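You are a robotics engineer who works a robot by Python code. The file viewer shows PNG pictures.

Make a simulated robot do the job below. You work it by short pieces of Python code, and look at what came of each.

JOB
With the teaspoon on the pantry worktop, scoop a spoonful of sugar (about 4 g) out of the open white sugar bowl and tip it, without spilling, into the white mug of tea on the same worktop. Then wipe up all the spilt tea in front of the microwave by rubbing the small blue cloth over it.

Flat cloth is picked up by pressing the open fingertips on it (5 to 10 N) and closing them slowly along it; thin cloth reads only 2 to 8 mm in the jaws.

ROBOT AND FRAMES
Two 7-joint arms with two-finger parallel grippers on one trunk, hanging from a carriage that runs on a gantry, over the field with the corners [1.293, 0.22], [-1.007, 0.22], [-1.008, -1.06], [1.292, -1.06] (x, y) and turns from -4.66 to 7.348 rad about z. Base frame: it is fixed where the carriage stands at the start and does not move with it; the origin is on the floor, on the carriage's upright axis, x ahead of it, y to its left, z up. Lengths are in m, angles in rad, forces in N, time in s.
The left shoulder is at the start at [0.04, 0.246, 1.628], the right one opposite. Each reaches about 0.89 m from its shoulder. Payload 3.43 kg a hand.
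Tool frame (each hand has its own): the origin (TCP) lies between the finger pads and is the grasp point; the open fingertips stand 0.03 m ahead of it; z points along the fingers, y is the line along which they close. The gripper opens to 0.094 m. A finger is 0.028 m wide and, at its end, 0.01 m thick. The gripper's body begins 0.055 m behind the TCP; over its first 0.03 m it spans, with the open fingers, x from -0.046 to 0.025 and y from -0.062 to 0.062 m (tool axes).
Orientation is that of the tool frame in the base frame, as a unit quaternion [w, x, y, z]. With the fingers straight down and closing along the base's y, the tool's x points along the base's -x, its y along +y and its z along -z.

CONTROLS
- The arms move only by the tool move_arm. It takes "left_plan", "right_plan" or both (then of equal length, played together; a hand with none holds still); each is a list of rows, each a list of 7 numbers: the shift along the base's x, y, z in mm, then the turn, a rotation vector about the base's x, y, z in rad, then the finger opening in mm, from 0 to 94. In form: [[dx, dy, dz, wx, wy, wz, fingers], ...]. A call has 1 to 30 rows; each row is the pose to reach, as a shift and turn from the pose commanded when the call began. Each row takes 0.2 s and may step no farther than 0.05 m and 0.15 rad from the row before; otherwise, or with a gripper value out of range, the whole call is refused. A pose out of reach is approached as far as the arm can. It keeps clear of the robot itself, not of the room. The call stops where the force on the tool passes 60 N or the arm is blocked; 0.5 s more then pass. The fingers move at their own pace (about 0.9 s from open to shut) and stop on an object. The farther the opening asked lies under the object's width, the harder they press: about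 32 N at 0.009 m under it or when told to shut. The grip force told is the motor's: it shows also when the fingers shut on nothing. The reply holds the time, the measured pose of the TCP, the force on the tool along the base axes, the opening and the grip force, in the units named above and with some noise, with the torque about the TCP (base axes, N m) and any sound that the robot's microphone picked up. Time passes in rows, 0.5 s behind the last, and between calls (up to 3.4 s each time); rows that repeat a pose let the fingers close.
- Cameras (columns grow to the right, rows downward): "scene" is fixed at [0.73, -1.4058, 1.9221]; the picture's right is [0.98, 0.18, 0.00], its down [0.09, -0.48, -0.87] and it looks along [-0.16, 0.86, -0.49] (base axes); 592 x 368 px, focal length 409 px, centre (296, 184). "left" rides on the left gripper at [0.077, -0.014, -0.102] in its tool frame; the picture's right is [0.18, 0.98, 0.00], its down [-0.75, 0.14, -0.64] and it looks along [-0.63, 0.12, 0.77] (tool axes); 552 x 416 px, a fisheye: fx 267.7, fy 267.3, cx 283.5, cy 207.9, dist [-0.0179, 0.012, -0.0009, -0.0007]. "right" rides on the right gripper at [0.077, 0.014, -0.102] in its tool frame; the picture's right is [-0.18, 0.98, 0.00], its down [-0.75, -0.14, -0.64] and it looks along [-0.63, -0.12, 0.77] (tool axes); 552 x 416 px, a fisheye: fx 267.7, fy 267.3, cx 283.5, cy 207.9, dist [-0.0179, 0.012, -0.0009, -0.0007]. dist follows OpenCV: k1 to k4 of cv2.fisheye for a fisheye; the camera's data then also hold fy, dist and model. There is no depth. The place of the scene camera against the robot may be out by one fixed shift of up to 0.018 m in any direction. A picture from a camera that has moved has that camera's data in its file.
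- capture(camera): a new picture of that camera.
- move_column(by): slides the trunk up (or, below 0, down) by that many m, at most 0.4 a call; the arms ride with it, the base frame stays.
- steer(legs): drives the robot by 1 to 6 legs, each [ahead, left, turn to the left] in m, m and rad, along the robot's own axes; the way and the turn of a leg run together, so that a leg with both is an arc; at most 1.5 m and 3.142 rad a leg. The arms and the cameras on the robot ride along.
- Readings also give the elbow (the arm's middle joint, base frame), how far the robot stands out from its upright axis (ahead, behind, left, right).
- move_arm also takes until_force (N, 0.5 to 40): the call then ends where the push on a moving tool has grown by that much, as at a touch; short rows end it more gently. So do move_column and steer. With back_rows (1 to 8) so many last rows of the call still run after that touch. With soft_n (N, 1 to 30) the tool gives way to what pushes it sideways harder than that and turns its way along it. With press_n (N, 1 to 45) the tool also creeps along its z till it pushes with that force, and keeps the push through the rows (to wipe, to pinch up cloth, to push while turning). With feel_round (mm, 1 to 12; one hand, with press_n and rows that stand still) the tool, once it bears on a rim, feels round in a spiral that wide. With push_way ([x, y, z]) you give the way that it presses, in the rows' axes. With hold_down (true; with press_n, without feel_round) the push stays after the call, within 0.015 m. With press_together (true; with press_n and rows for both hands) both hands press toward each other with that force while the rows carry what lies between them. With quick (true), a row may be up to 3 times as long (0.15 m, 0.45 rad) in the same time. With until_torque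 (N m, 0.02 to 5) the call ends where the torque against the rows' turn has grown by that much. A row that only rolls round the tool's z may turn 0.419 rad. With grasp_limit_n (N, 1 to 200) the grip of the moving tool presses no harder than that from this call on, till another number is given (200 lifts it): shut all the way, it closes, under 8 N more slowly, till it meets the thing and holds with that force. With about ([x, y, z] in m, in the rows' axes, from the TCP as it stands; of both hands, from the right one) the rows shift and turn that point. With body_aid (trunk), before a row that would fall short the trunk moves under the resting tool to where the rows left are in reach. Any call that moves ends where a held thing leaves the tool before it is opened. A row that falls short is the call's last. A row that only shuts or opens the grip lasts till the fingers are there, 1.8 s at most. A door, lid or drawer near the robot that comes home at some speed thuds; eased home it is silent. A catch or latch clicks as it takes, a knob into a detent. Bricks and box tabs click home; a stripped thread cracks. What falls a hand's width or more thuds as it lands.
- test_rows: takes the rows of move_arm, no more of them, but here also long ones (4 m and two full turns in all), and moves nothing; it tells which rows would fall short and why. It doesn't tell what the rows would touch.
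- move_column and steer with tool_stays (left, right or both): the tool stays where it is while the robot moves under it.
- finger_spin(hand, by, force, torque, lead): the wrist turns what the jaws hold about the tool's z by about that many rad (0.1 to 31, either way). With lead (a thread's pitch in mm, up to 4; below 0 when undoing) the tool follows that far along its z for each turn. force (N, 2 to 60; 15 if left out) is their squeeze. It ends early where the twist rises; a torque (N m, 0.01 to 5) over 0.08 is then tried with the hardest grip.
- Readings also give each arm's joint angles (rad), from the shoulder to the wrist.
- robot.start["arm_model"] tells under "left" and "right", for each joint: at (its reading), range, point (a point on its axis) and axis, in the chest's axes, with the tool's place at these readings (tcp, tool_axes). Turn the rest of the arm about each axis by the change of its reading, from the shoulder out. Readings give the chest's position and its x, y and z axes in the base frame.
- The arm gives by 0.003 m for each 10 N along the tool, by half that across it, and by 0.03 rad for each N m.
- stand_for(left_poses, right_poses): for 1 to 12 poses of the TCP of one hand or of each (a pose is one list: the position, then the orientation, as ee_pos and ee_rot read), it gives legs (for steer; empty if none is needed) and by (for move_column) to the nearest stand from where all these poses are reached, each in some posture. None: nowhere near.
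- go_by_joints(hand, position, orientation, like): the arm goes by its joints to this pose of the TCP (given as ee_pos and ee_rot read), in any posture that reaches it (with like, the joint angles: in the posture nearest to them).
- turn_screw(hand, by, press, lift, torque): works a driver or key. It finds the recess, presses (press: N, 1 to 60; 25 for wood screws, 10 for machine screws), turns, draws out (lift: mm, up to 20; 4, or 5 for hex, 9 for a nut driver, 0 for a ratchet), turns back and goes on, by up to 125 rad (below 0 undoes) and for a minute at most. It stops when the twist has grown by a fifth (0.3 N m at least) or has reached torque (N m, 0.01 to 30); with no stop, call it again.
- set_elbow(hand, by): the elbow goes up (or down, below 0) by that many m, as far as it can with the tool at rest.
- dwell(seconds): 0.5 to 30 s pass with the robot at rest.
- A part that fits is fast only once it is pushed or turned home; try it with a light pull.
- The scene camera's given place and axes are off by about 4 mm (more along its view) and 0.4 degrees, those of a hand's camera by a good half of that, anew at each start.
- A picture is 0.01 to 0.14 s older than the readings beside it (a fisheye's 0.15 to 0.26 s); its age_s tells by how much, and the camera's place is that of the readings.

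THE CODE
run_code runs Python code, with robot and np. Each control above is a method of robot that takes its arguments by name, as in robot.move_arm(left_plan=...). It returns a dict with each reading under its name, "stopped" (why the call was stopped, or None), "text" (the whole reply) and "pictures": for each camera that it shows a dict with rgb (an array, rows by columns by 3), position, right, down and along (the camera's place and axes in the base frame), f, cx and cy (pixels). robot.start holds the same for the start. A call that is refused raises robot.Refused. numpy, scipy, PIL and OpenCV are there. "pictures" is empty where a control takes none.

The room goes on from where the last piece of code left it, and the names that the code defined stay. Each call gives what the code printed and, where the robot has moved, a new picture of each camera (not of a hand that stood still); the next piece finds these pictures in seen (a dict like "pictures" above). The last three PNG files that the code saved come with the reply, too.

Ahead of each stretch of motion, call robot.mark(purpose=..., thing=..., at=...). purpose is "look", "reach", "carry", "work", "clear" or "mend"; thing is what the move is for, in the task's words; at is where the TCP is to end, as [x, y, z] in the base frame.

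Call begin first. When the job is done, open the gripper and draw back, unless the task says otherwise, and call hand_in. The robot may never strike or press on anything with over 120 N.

Request:
begin()

```text
The code runs in /workdir/runs/start0.
time_s: 0.0
left_ee_pos: [0.2231, 0.2303, 1.198]
left_ee_rot: [0.0, -0.001, 1.0, 0.0]
left_force: [0.3, 0.0, 0.1]
left_moment: [-0.03, 0.02, -0.01]
left_finger_gap: 0.0939
left_finger_force: 0.0
left_joint angles: [-0.623, 0.126, -0.126, 2.433, 0.124, -1.801, 0.054]
left_elbow: [-0.1324, 0.2862, 1.3372]
right_ee_pos: [0.5152, 0.0063, 1.2302]
right_ee_rot: [0.0, 0.0, 1.0, -0.001]
right_force: [-1.2, -0.1, 0.2]
right_moment: [-0.03, 0.0, -0.02]
right_finger_gap: 0.0943
right_finger_force: 0.0
right_joint angles: [0.469, -0.178, -0.569, 1.377, 0.365, -1.885, 0.234]
right_elbow: [0.2137, -0.1707, 1.3458]
trunk travel left (down, up): [-0.781, 0.0]
robot x, y, heading: [-0.0014, 0.0005, 0.0]
stands out: [0.562, 0.202, 0.343, 0.313]
chest position: [0.0012, -0.0002, 1.6285]
chest axes: [[1.0, 0.0, 0.0], [0.0, 1.0, 0.0], [0.0, 0.0, 1.0]]
at 0 s; pictures: scene, right, left
```

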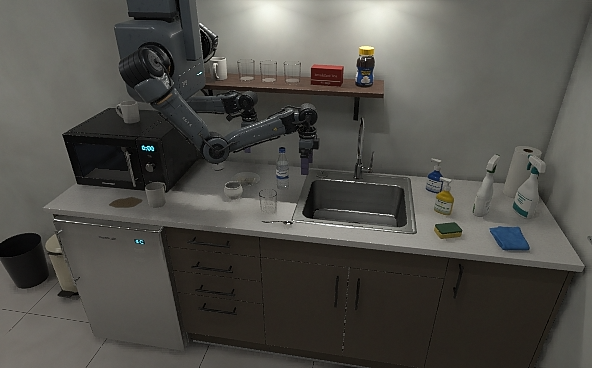

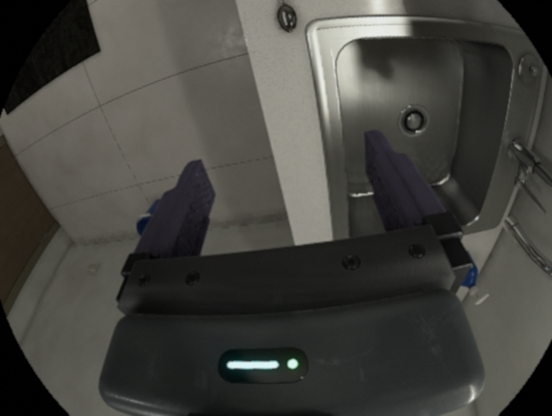

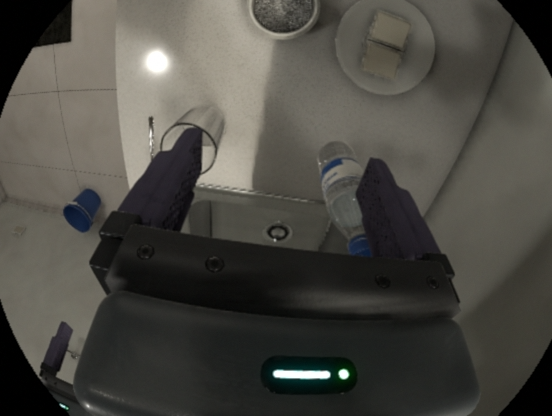

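```python
from PIL import Image
import cv2, json
S=robot.start
print(S.keys())
for k,p in S['pictures'].items():
    print(k,{a:(b if a!='rgb' else b.shape) for a,b in p.items()})
print(S['arm_model'])
def save(p,name,box=None,sc=3):
    im=Image.fromarray(np.asarray(p['rgb'] if isinstance(p,dict) else p).astype(np.uint8))
    if box: im=im.crop(box)
    im=im.resize((int(im.width*sc),int(im.height*sc)),Image.LANCZOS)
    im.save(name)
save(S['pictures']['scene'],'a.png',(80,130,330,260),6)
save(S['pictures']['left'],'b.png',None,2.5)
save(S['pictures']['right'],'c.png',None,2.5)
```

```text
dict_keys(['stopped', 'text', 'time_s', 'left_ee_pos', 'left_ee_rot', 'left_force', 'left_moment', 'left_finger_gap', 'left_finger_force', 'left_joint angles', 'left_elbow', 'right_ee_pos', 'right_ee_rot', 'right_force', 'right_moment', 'right_finger_gap', 'right_finger_force', 'right_joint angles', 'right_elbow', 'trunk travel left (down, up)', 'robot x, y, heading', 'stands out', 'chest position', 'chest axes', 'pictures', 'arm_model'])
scene {'position': array([ 0.73  , -1.4058,  1.9221]), 'right': array([0.983 , 0.1836, 0.    ]), 'down': array([ 0.0904, -0.4838, -0.8705]), 'along': array([-0.1598,  0.8557, -0.4922]), 'f': 409.3, 'cx': 296.0, 'cy': 184.0, 'age_s': 0.049, 'rgb': (368, 592, 3)}
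right {'position': array([0.44  , 0.0208, 1.3345]), 'right': array([ 1.855e-01,  9.827e-01, -1.000e-04]), 'down': array([ 0.7539, -0.1423,  0.6414]), 'along': array([ 0.6302, -0.119 , -0.7672]), 'f': 267.7, 'cx': 283.5, 'cy': 207.9, 'fy': 267.3, 'dist': array([-0.0179,  0.012 , -0.0009, -0.0007]), 'model': 'fisheye', 'age_s': 0.236, 'rgb': (416, 552, 3)}
left {'position': array([0.1471, 0.2163, 1.3009]), 'right': array([-1.826e-01,  9.832e-01,  2.000e-04]), 'down': array([0.7532, 0.1397, 0.6427]), 'along': array([ 0.6319,  0.1175, -0.7661]), 'f': 267.7, 'cx': 283.5, 'cy': 207.9, 'fy': 267.3, 'dist': array([-0.0179,  0.012 , -0.0009, -0.0007]), 'model': 'fisheye', 'age_s': 0.254, 'rgb': (416, 552, 3)}
{'left': {'at': [-0.62273, 0.12584, -0.12531, 2.43281, 0.12374, -1.80135, 0.05463], 'range': [[-1.15192, 2.96706], [-0.40143, 2.56563], [-2.56563, 2.56563], [0.03491, 2.51327], [-1.46608, 1.46608], [-2.00713, 2.00713], [-3.00197, 3.00197]], 'point': [[0.04, 0.1732, 0.0], [0.04, 0.2462, 0.0], [-0.0188, 0.2589, -0.0819], [-0.1311, 0.2848, -0.2915], [0.1471, 0.2346, -0.2577], [0.2231, 0.2305, -0.2399], [0.2231, 0.2305, -0.2949]], 'axis': [[0.0, -1.0, 0.0], [0.8123, 0.0, -0.5832], [0.5786, -0.1255, 0.8059], [-0.1742, -0.9843, -0.0282], [-0.2282, 0.0125, 0.9735], [-0.0547, -0.9985, 0.0], [0.0, 0.0, 1.0]], 'slides': [False, False, False, False, False, False, False], 'tcp': [0.2231, 0.2305, -0.4299], 'tool_axes': [[-1.0, 0.0001, 0.0], [0.0001, 1.0, 0.0], [0.0, 0.0, -1.0]]}, 'right': {'at': [0.46984, -0.17837, -0.56845, 1.37689, 0.36547, -1.88513, 0.23475], 'range': [[-1.15192, 2.96706], [-0.40143, 2.56563], [-2.56563, 2.56563], [0.03491, 2.51327], [-1.46608, 1.46608], [-2.00713, 2.00713], [-3.00197, 3.00197]], 'point': [[0.04, -0.1732, 0.0], [0.04, -0.2462, 0.0], [0.0853, -0.2282,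 -0.0892], [0.2131, -0.1695, -0.2827], [0.4435, -0.0105, -0.2307], [0.5158, 0.0068, -0.2065], [0.5158, 0.0068, -0.2615]], 'axis': [[0.0, -1.0, 0.0], [-0.8916, 0.0, -0.4528], [0.4456, 0.1774, -0.8775], [0.5477, -0.8294, 0.1104], [0.3008, 0.072, -0.951], [0.2325, -0.9726, -0.0001], [0.0001, 0.0001, -1.0]], 'slides': [False, False, False, False, False, False, False], 'tcp': [0.5158, 0.0068, -0.3965], 'tool_axes': [[-1.0, 0.0001, -0.0001], [0.0001, 1.0, 0.0001], [0.0001, 0.0001, -1.0]]}}
at 0 s; pictures: a.png, b.png, c.png
```

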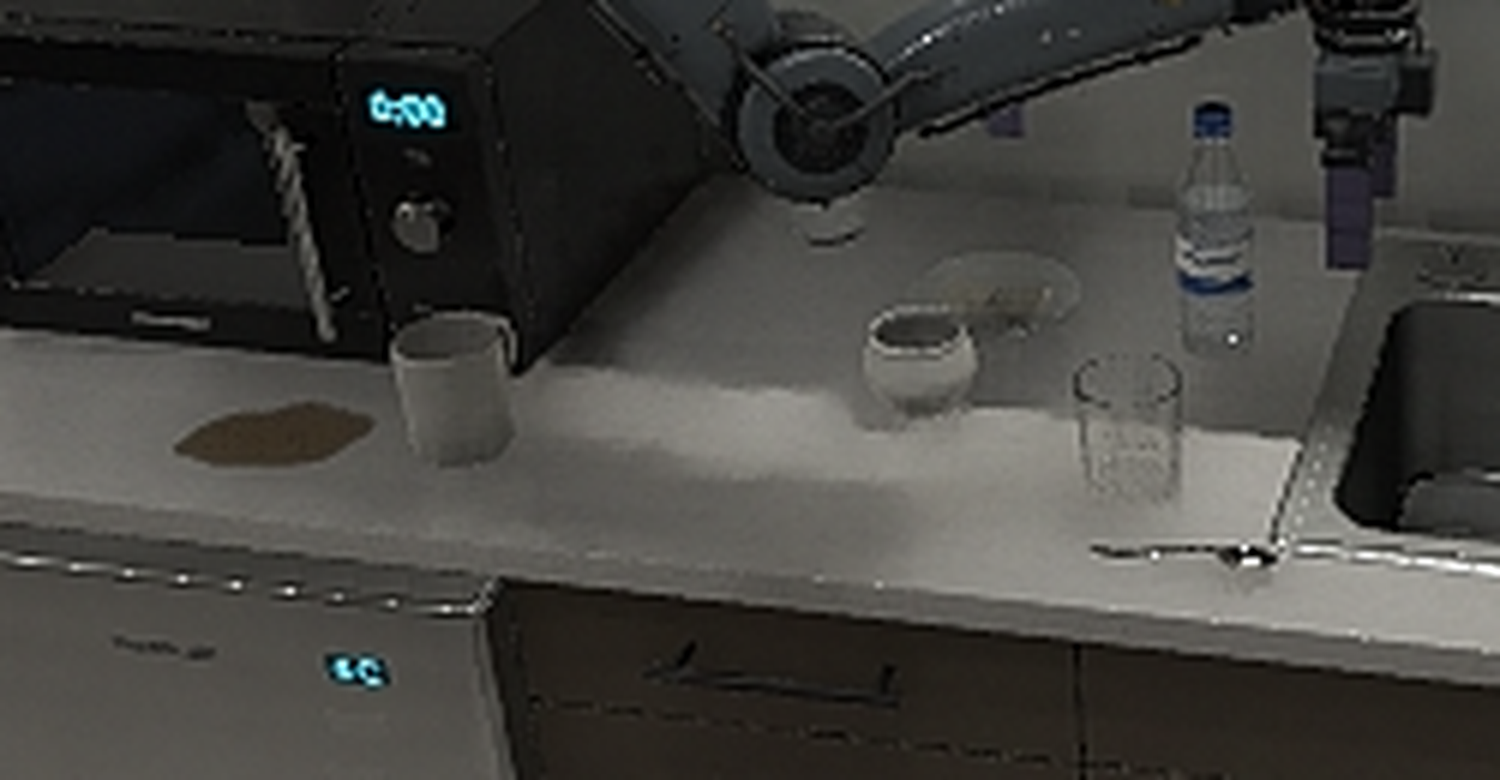

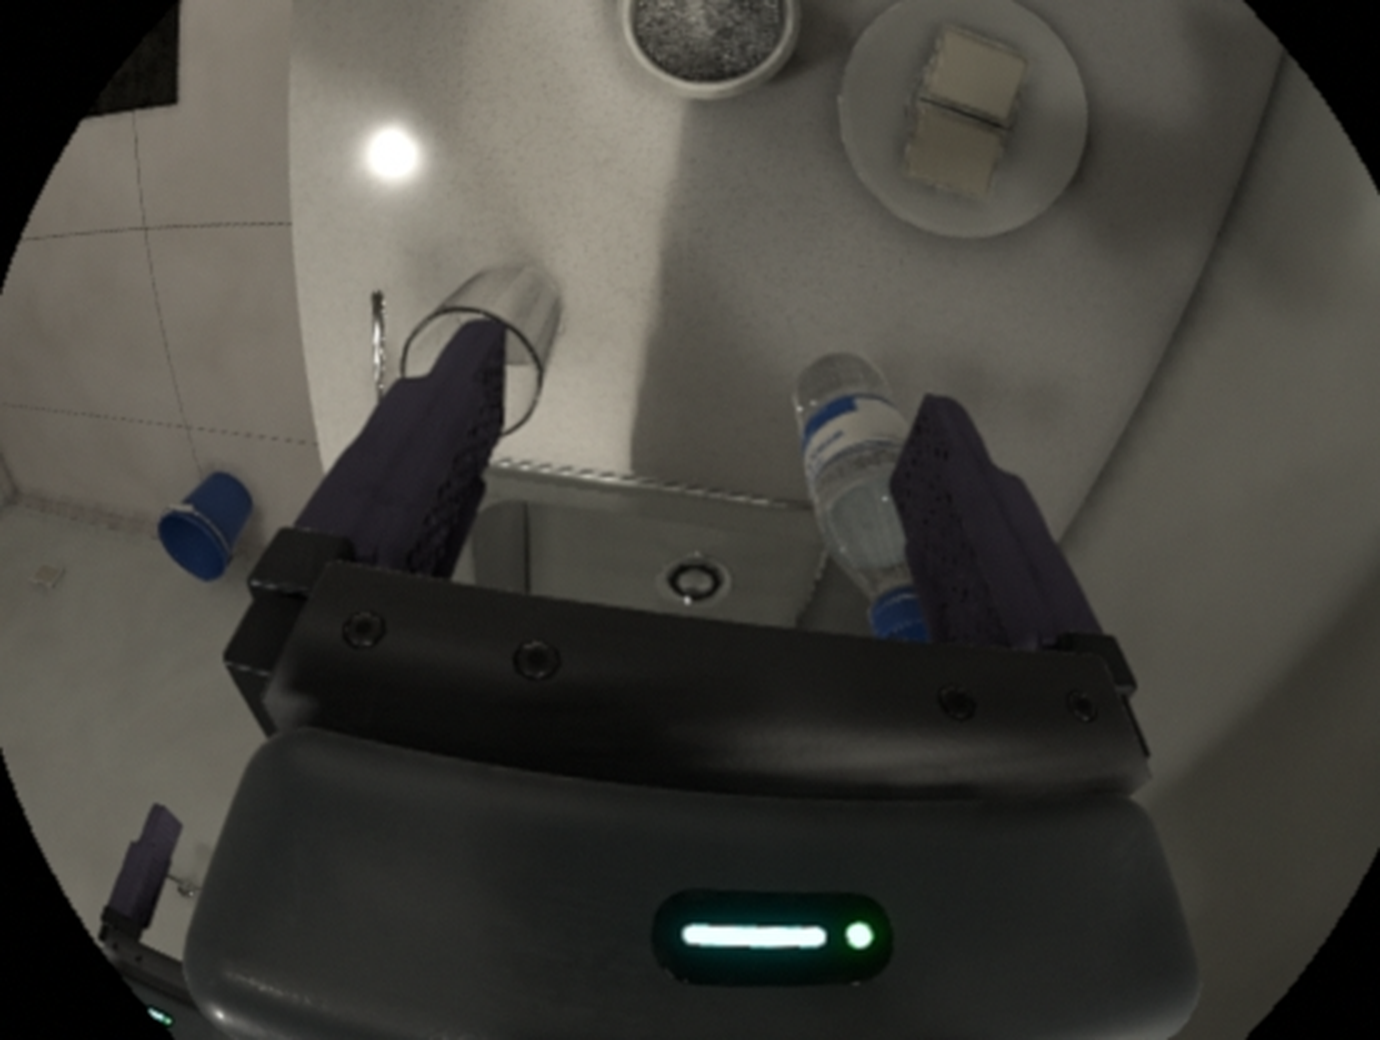

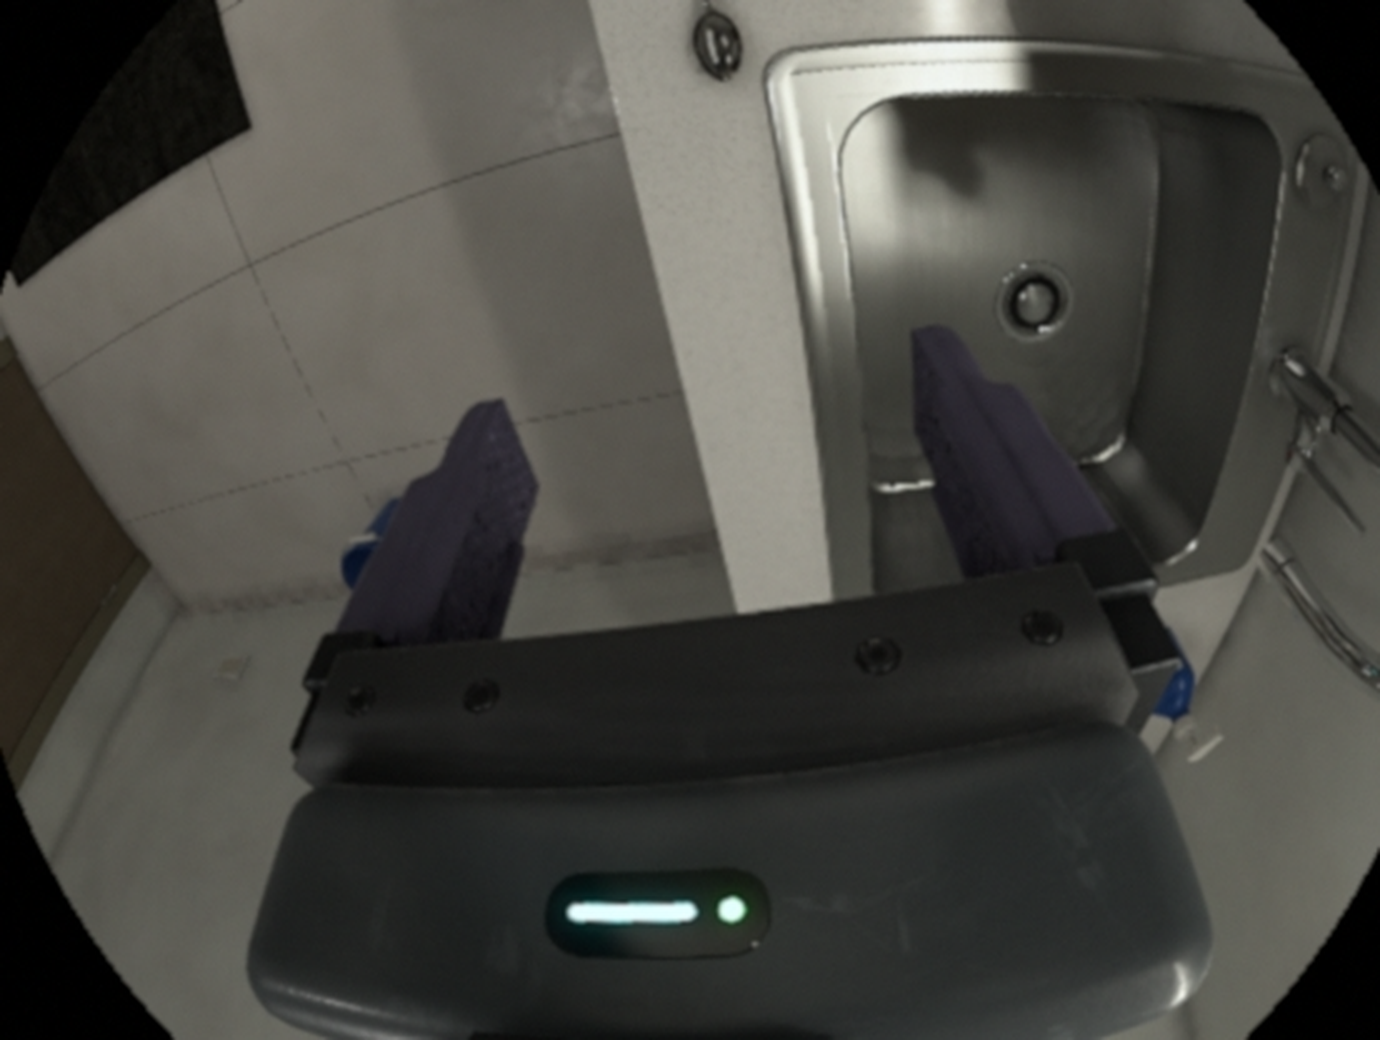

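```python
from scipy.spatial.transform import Rotation as Rot
def ray(p,u,v):
    if p.get('model')=='fisheye':
        K=np.array([[p['f'],0,p['cx']],[0,p['fy'],p['cy']],[0,0,1.]])
        xd=(u-p['cx'])/p['f']; yd=(v-p['cy'])/p['fy']
        td=np.hypot(xd,yd); k=p['dist']; t=td
        for _ in range(20):
            f=t*(1+k[0]*t**2+k[1]*t**4+k[2]*t**6+k[3]*t**8)-td
            df=1+3*k[0]*t**2+5*k[1]*t**4+7*k[2]*t**6+9*k[3]*t**8
            t-=f/df
        s=np.sin(t)/max(td,1e-9)
        c=np.array([xd*s,yd*s,np.cos(t)])
    else:
        c=np.array([(u-p['cx'])/p['f'],(v-p['cy'])/p['f'],1.])
    d=c[0]*np.array(p['right'])+c[1]*np.array(p['down'])+c[2]*np.array(p['along'])
    return np.array(p['position'],float),d/np.linalg.norm(d)
def proj(p,X):
    X=np.atleast_2d(X)-np.array(p['position'])
    c=np.stack([X@np.array(p['right']),X@np.array(p['down']),X@np.array(p['along'])],1)
    if p.get('model')=='fisheye':
        r=np.hypot(c[:,0],c[:,1]); t=np.arctan2(r,c[:,2]); k=p['dist']
        td=t*(1+k[0]*t**2+k[1]*t**4+k[2]*t**6+k[3]*t**8)
        s=td/np.maximum(r,1e-9)
        return np.stack([p['cx']+p['f']*c[:,0]*s,p['cy']+p['fy']*c[:,1]*s],1)
    return np.stack([p['cx']+p['f']*c[:,0]/c[:,2],p['cy']+p['f']*c[:,1]/c[:,2]],1)
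def onz(p,u,v,z):
    o,d=ray(p,u,v); return o+d*(z-o[2])/d[2]
def tri(obs):
    A=np.zeros((3,3));b=np.zeros(3);rs=[]
    for p,u,v in obs:
        o,d=ray(p,u,v);M=np.eye(3)-np.outer(d,d);A+=M;b+=M@o;rs.append((o,M))
    X=np.linalg.solve(A,b)
    return X,[float(np.linalg.norm(M@(X-o))) for o,M in rs]
def cap(cam,n=6):
    ps=[robot.capture(camera=cam)['pictures'][cam] for _ in range(n)]
    p=dict(ps[-1]); p['rgb']=np.mean([q['rgb'].astype(float) for q in ps],0)
    for k in ('position','right','down','along'): p[k]=np.mean([q[k] for q in ps],0)
    return p
from PIL import ImageDraw
def show(p,name,box=None,sc=3,gamma=1.0,grid=0,pts=None,lines=None):
    a=np.asarray(p['rgb'],float)/255
    a=(np.clip(a,0,1)**gamma*255).astype(np.uint8)
    im=Image.fromarray(a)
    if box is None: box=(0,0,im.width,im.height)
    im=im.crop(box); im=im.resize((int(im.width*sc),int(im.height*sc)),Image.BICUBIC)
    d=ImageDraw.Draw(im)
    T=lambda u,v:((u+.5-box[0])*sc,(v+.5-box[1])*sc)
    if grid:
        for u in range((box[0]//grid+1)*grid,box[2],grid):
            x=T(u,0)[0]; d.line([(x,0),(x,10)],fill=(255,255,0)); d.text((x+2,10),str(u),fill=(255,255,0))
            for v in range((box[1]//grid+1)*grid,box[3],grid):
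                y=T(0,v)[1]; d.ellipse([x-1,y-1,x+1,y+1],fill=(255,255,0))
        for v in range((box[1]//grid+1)*grid,box[3],grid):
            y=T(0,v)[1]; d.line([(0,y),(10,y)],fill=(255,255,0)); d.text((12,y-5),str(v),fill=(255,255,0))
    if pts is not None:
        for u,v in proj(p,np.array(pts)):
            x,y=T(u,v); d.ellipse([x-2,y-2,x+2,y+2],fill=(255,0,0))
    if lines is not None:
        for L in lines:
            d.line([T(u,v) for u,v in proj(p,np.array(L))],fill=(0,255,0))
    im.save(name)
np.set_printoptions(precision=4,suppress=True)
s0=cap('scene',10); l0=cap('left'); r0=cap('right')
print(robot.capture(camera='scene')['text'])
show(s0,'a.png',(200,140,330,240),10,0.8,10)
show(s0,'b.png',(80,150,210,240),10,0.8,10)
show(s0,'c.png',(400,140,592,290),7,0.8,10)
```

```text
taken
at 0 s; pictures: a.png, b.png, c.png
```

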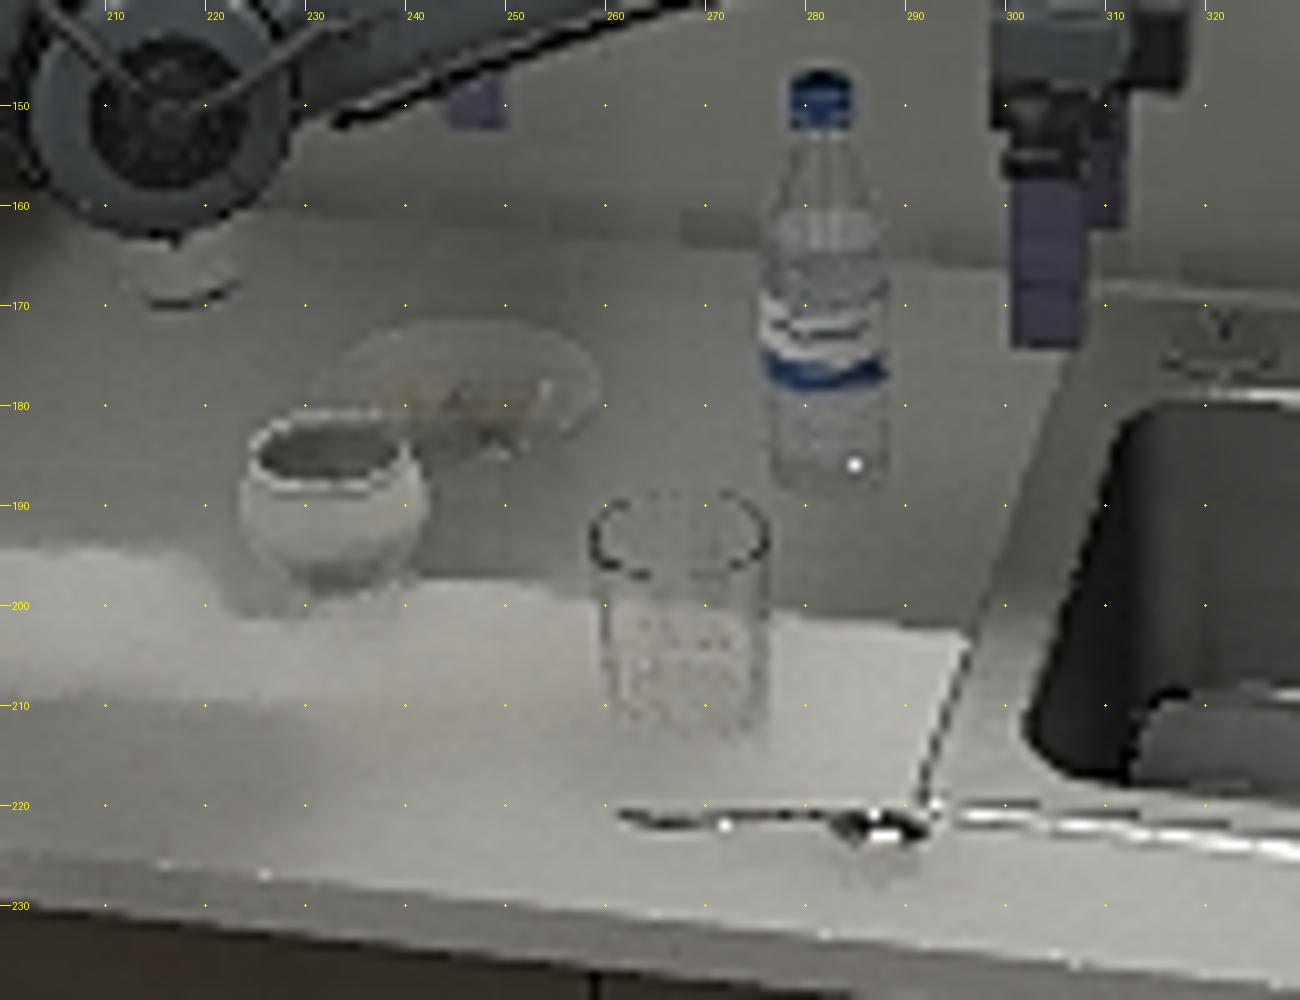

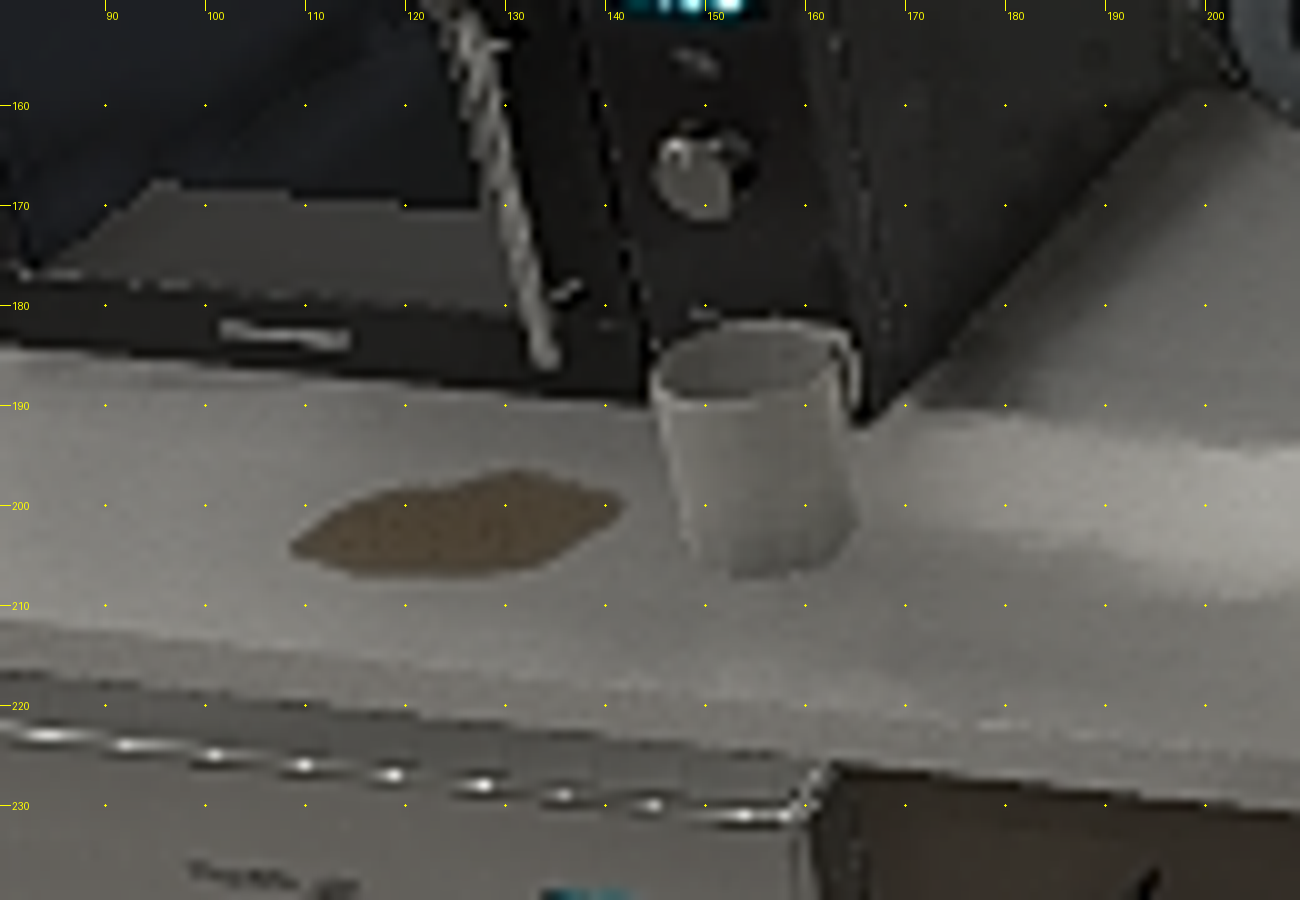

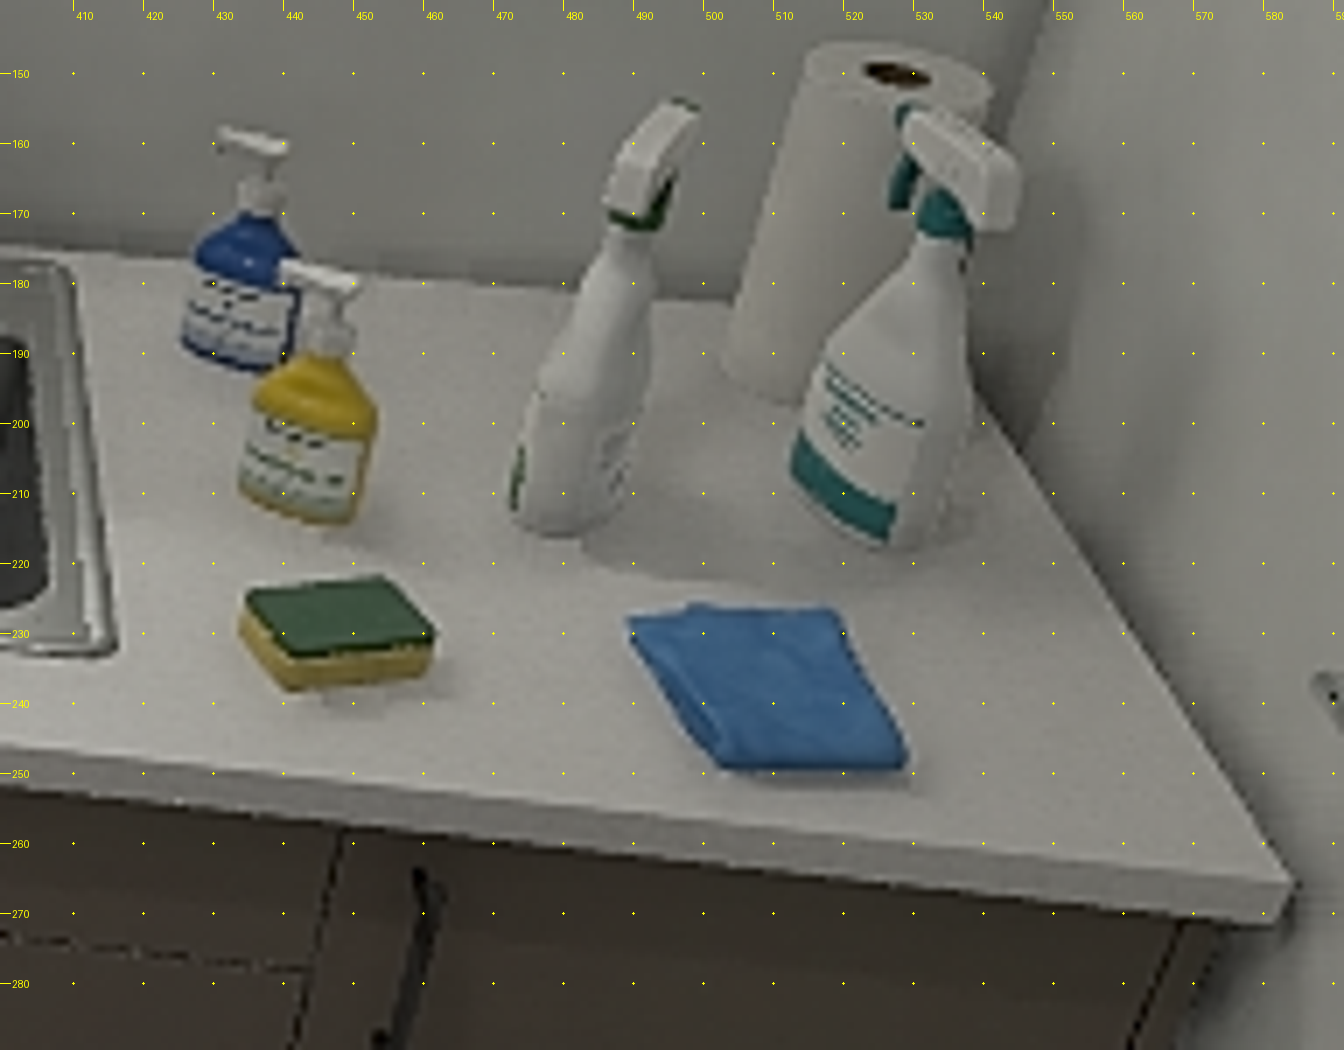

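```python
show(l0,'a.png',(110,0,340,200),6,0.8,10)
show(r0,'b.png',(220,0,400,100),8,0.8,10)
show(s0,'c.png',(30,0,330,240),5,0.7,20)
```

```text
at 0 s; pictures: a.png, b.png, c.png
```

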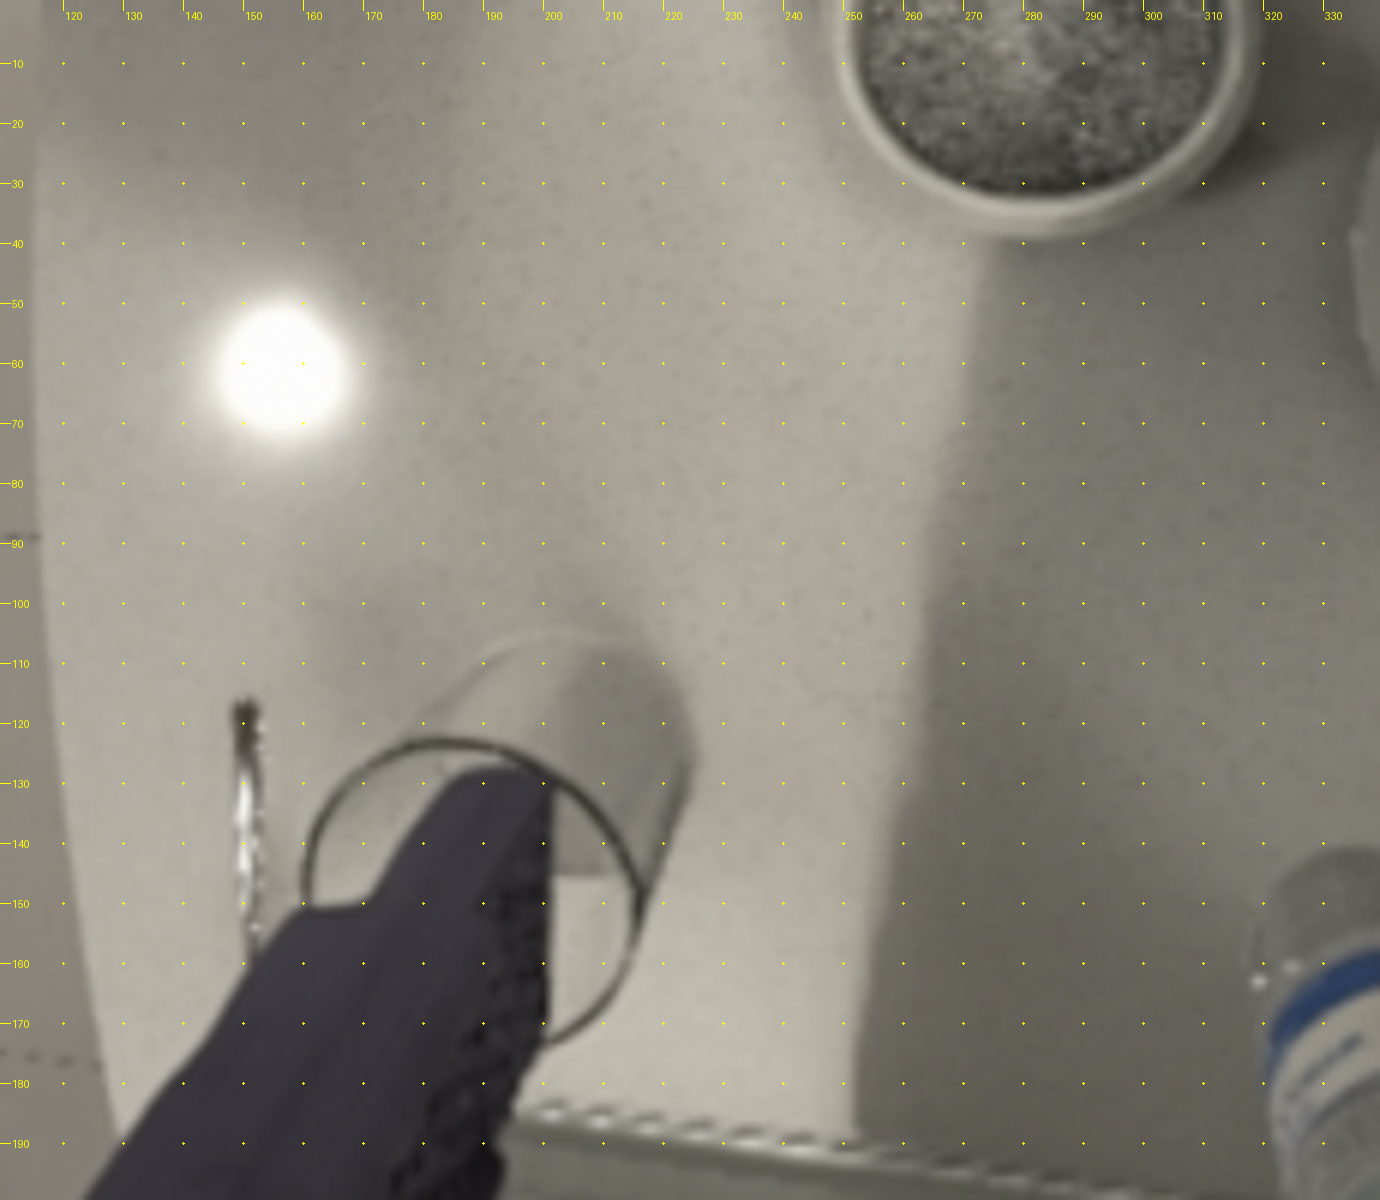

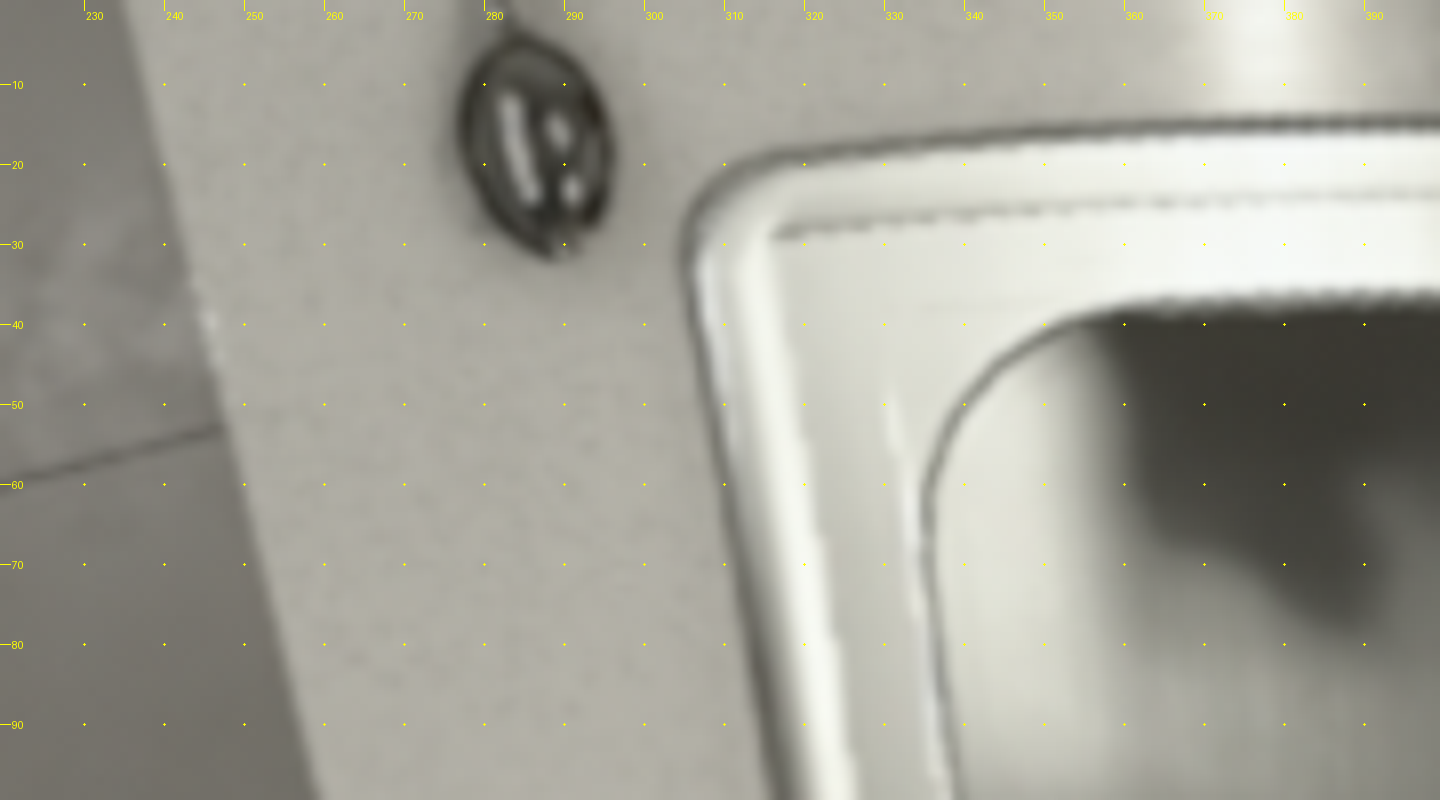

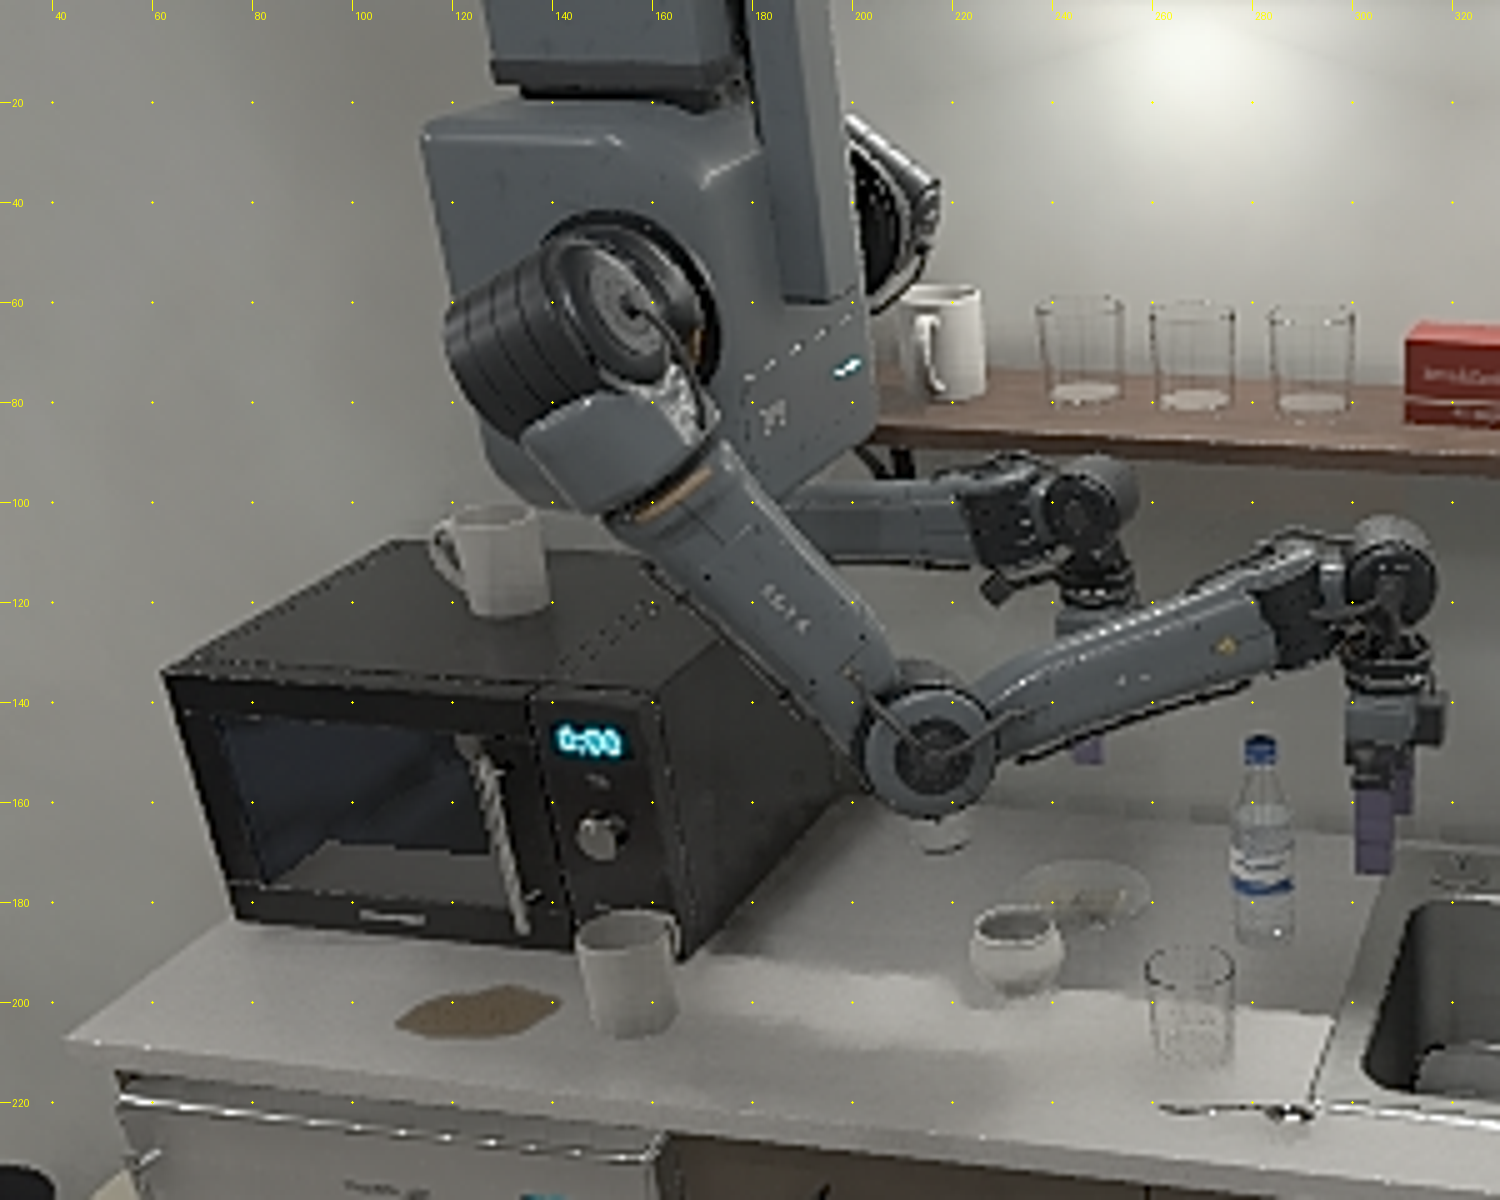

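```python
print('handle end',tri([(s0,261.3,220.8),(l0,150.3,115.5)]))
print('bowl ctr',tri([(s0,287.5,222),(r0,286.3,17.5)]))
print('tip',tri([(s0,292.4,222.5),(r0,289.5,32)]))
print('sink corner',tri([(s0,292,220.5),(r0,308,23)]))
print('glass rim',tri([(s0,267.5,193),(l0,188,149)]))
print('sugar rim',tri([(s0,232.3,184.3),(l0,282.5,5)]))
# finger check
for h in ('left','right'):
    P=np.array(S[h+'_ee_pos'])
    print(h,proj(s0,[P+[dx,dy,-0.03] for dy in(-0.057,0.047) for dx in (-0.014,0.014)]))
for z in (0.88,0.89,0.9,0.91,0.92):
    print(z,'edge r',onz(r0,235.5,2,z),onz(r0,259.5,99,z),onz(r0,294,243,z),'edge l',onz(l0,115.3,50,z),onz(l0,128,185,z))
    print('   edge s',onz(s0,226,227,z),onz(s0,583,265,z),onz(s0,43,207,z), 'sink left', onz(r0,370,15,z),onz(l0,230,186.5,z))
```

```text
handle end (array([0.3134, 0.02  , 0.903 ]), [0.0039066831546244, 0.003906683154624448])
bowl ctr (array([0.4287, 0.0258, 0.906 ]), [0.003467884171844234, 0.003467884171844268])
tip (array([0.4516, 0.0258, 0.9066]), [0.0046660041252704456, 0.004666004125270498])
sink corner (array([0.4427, 0.0568, 0.8948]), [0.0036916016334623087, 0.0036916016334622805])
glass rim (array([0.3205, 0.1166, 0.9895]), [0.004537237142755114, 0.004537237142755243])
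sugar rim (array([0.1221, 0.2101, 0.9592]), [0.003117507228317251, 0.003117507228317213])
left [[245.6498 148.9524]
 [251.7793 149.4405]
 [252.1398 139.729 ]
 [257.9961 140.1723]]
right [[302.3016 171.3718]
 [309.6022 172.005 ]
 [306.7239 159.5028]
 [313.6395 160.0691]]
0.88 edge r [ 0.3872 -0.0455  0.88  ] [ 0.5639 -0.0449  0.88  ] [ 0.931  -0.0451  0.88  ] edge l [ 0.2057 -0.0593  0.88  ] [ 0.492  -0.0616  0.88  ]
   edge s [ 0.1615 -0.0248  0.88  ] [ 1.5884 -0.012   0.88  ] [-0.7381 -0.0288  0.88  ] sink left [0.4415 0.1619 0.88  ] [0.4596 0.1682 0.88  ]
0.89 edge r [ 0.3884 -0.044   0.89  ] [ 0.5612 -0.0434  0.89  ] [ 0.9202 -0.0437  0.89  ] edge l [ 0.2043 -0.0527  0.89  ] [ 0.4838 -0.055   0.89  ]
   edge s [ 0.1669 -0.038   0.89  ] [ 1.5802 -0.0254  0.89  ] [-0.7241 -0.042   0.89  ] sink left [0.4415 0.1588 0.89  ] [0.4522 0.1693 0.89  ]
0.9 edge r [ 0.3895 -0.0426  0.9   ] [ 0.5585 -0.042   0.9   ] [ 0.9094 -0.0422  0.9   ] edge l [ 0.2029 -0.0462  0.9   ] [ 0.4756 -0.0484  0.9   ]
   edge s [ 0.1724 -0.0513  0.9   ] [ 1.572  -0.0388  0.9   ] [-0.71   -0.0552  0.9   ] sink left [0.4415 0.1557 0.9   ] [0.4448 0.1704 0.9   ]
0.91 edge r [ 0.3907 -0.0411  0.91  ] [ 0.5558 -0.0405  0.91  ] [ 0.8986 -0.0408  0.91  ] edge l [ 0.2015 -0.0397  0.91  ] [ 0.4674 -0.0418  0.91  ]
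   edge s [ 0.1778 -0.0645  0.91  ] [ 1.5637 -0.0522  0.91  ] [-0.6959 -0.0684  0.91  ] sink left [0.4414 0.1526 0.91  ] [0.4373 0.1716 0.91  ]
0.92 edge r [ 0.3918 -0.0397  0.92  ] [ 0.553  -0.0391  0.92  ] [ 0.8878 -0.0393  0.92  ] edge l [ 0.2002 -0.0331  0.92  ] [ 0.4592 -0.0352  0.92  ]
   edge s [ 0.1833 -0.0778  0.92  ] [ 1.5555 -0.0655  0.92  ] [-0.6818 -0.0816  0.92  ] sink left [0.4414 0.1495 0.92  ] [0.4299 0.1727 0.92  ]
at 0 s; pictures: none, as the robot has not moved
```

```python
from scipy.optimize import least_squares
ZT=0.905
PL=np.array(S['left_ee_pos']);PR=np.array(S['right_ee_pos'])
cor=[(PR+[0,-0.057,-0.03],(304.1,174.3)),(PL+[0,-0.057,-0.03],(247.2,152.3)),(PR+[0.014,0.047,-0.03],(311.7,162.4)),
     (onz(l0,150.3,115.5,ZT+0.003),(261.3,220.8)),(onz(r0,286.3,17.5,ZT+0.008),(287.5,222))]
edge=[(226,227),(583,265),(43,207),(282,232.8)]
def adj(p,x):
    q=dict(p);R=Rot.from_rotvec(x[3:])
    q['position']=np.array(p['position'])+x[:3]
    for k in('right','down','along'): q[k]=R.apply(np.array(p[k]))
    return q
def res(x):
    q=adj(s0,x);r=[]
    for X,uv in cor: r+=list((proj(q,X)[0]-uv)/0.5)
    for u,v in edge: r.append((onz(q,u,v,ZT)[1]+0.042)/0.004)
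    return np.r_[r,x[:3]/0.01,x[3:]/0.005]
sol=least_squares(res,np.zeros(6));SX=sol.x;print(SX,sol.fun)
sc=adj(s0,SX)
for n,(u,v,z) in dict(mugrim=(153.8,185.8,ZT+.095),mugbasefront=(156,207,ZT),mugL=(144.5,187,ZT+.095),mugR=(163,184.5,ZT+.095),
   spillL=(108.5,204,ZT),spillR=(142,200,ZT),spillF=(122,207.3,ZT),spillB=(131,196.5,ZT),mwFR=(166,192.5,ZT+.01),mwFL=(77,183.5,ZT+.01),
   sugarrim=(232.3,184.3,.962),sugarbase=(233,198.5,ZT),glassrim=(267.5,193,.995),glassbase=(268,213.5,ZT),bottle=(282,187,ZT),plate=(245,178,ZT+.015),lid=(217,169,ZT),
   c1=(489,228,ZT+.01),c2=(518.5,226.5,ZT+.01),c3=(529,249.5,ZT),c4=(502.5,249.5,ZT),sponge=(448,228,ZT+.03),spray1=(481,212,ZT),spray2=(523,212,ZT),wall=(300,166.5,ZT),wall2=(583,265,ZT)).items():
    print(n,onz(sc,u,v,z))
print('spoon',onz(l0,150.3,115.5,ZT+.003),onz(l0,151.5,157,ZT+.012),onz(r0,283.5,4,ZT+.009),onz(r0,289.5,32,ZT+.009),onz(r0,276.7,17,ZT+.009),onz(r0,296.2,17,ZT+.009))
print('glass rim',tri([(sc,267.5,193),(l0,188,149)]))
print('sugar rim',tri([(sc,232.3,184.3),(l0,282.5,5)]))
def ony(p,u,v,y):
    o,d=ray(p,u,v); return o+d*(y-o[1])/d[1]
print('mw top',ony(sc,160,137,0.185),ony(sc,62,134,0.185),'handle',ony(sc,134,186,0.15),ony(sc,123,147,0.15),'knob',ony(sc,149,167.5,0.165))
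for y in (0.35,0.38,0.41): print('shelf',ony(sc,383,94,y),ony(sc,205,85,y))
show(sc,'a.png',None,2.5,0.7,20)
```

```text
[ 0.0049 -0.0081  0.0118  0.0012  0.0023 -0.0038] [-0.1832 -0.6337  0.0889 -1.3444 -0.1137 -0.1044  0.1689  0.5156  0.2117
  0.9327 -0.2565  0.4743  0.2807  0.151   0.4852 -0.815   1.1848  0.2452
  0.456  -0.7647]
mugrim [-0.2087  0.0842  1.    ]
mugbasefront [-0.199   0.0525  0.905 ]
mugL [-0.2456  0.0663  1.    ]
mugR [-0.1725  0.1031  1.    ]
spillL [-0.4325  0.0372  0.905 ]
spillR [-0.2947  0.0985  0.905 ]
spillF [-0.3539  0.022   0.905 ]
spillB [-0.3638  0.1191  0.905 ]
mwFR [-0.204   0.1694  0.915 ]
mwFL [-0.6916  0.1735  0.915 ]
sugarrim [0.12   0.2258 0.962 ]
sugarbase [0.1309 0.1889 0.905 ]
glassrim [0.3219 0.1217 0.995 ]
glassbase [0.3283 0.0916 0.905 ]
bottle [0.3402 0.3397 0.905 ]
plate [0.1375 0.3721 0.92  ]
lid [-0.0522  0.4711  0.905 ]
c1 [1.284  0.1348 0.915 ]
c2 [1.4104 0.1687 0.915 ]
c3 [1.4131 0.0234 0.905 ]
c4 [1.3094 0.0047 0.905 ]
sponge [1.1052 0.0742 0.935 ]
spray1 [1.2815 0.2754 0.905 ]
spray2 [1.4696 0.3092 0.905 ]
wall [0.3906 0.5809 0.905 ]
wall2 [ 1.5852 -0.0401  0.905 ]
spoon [0.315  0.0236 0.908 ] [0.3908 0.0246 0.917 ] [0.4103 0.0264 0.914 ] [0.4558 0.0268 0.914 ] [0.4289 0.0129 0.914 ] [0.434  0.0407 0.914 ]
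glass rim (array([0.3219, 0.1201, 0.9957]), [0.00034842942251085896, 0.00034842942251079077])
sugar rim (array([0.1257, 0.2112, 0.9707]), [0.0001669846495242473, 0.00016698464952439324])
mw top [-0.1924  0.185   1.2024] [-0.7019  0.185   1.1804] handle [-0.3563  0.15    0.9472] [-0.3676  0.15    1.1541] knob [-0.2657  0.165   1.0491]
shelf [0.7919 0.35   1.4061] [-0.0157  0.35    1.4058]
shelf [0.7929 0.38   1.3972] [-0.0284  0.38    1.3968]
shelf [0.7939 0.41   1.3882] [-0.0412  0.41    1.3878]
at 0 s; pictures: a.png
```

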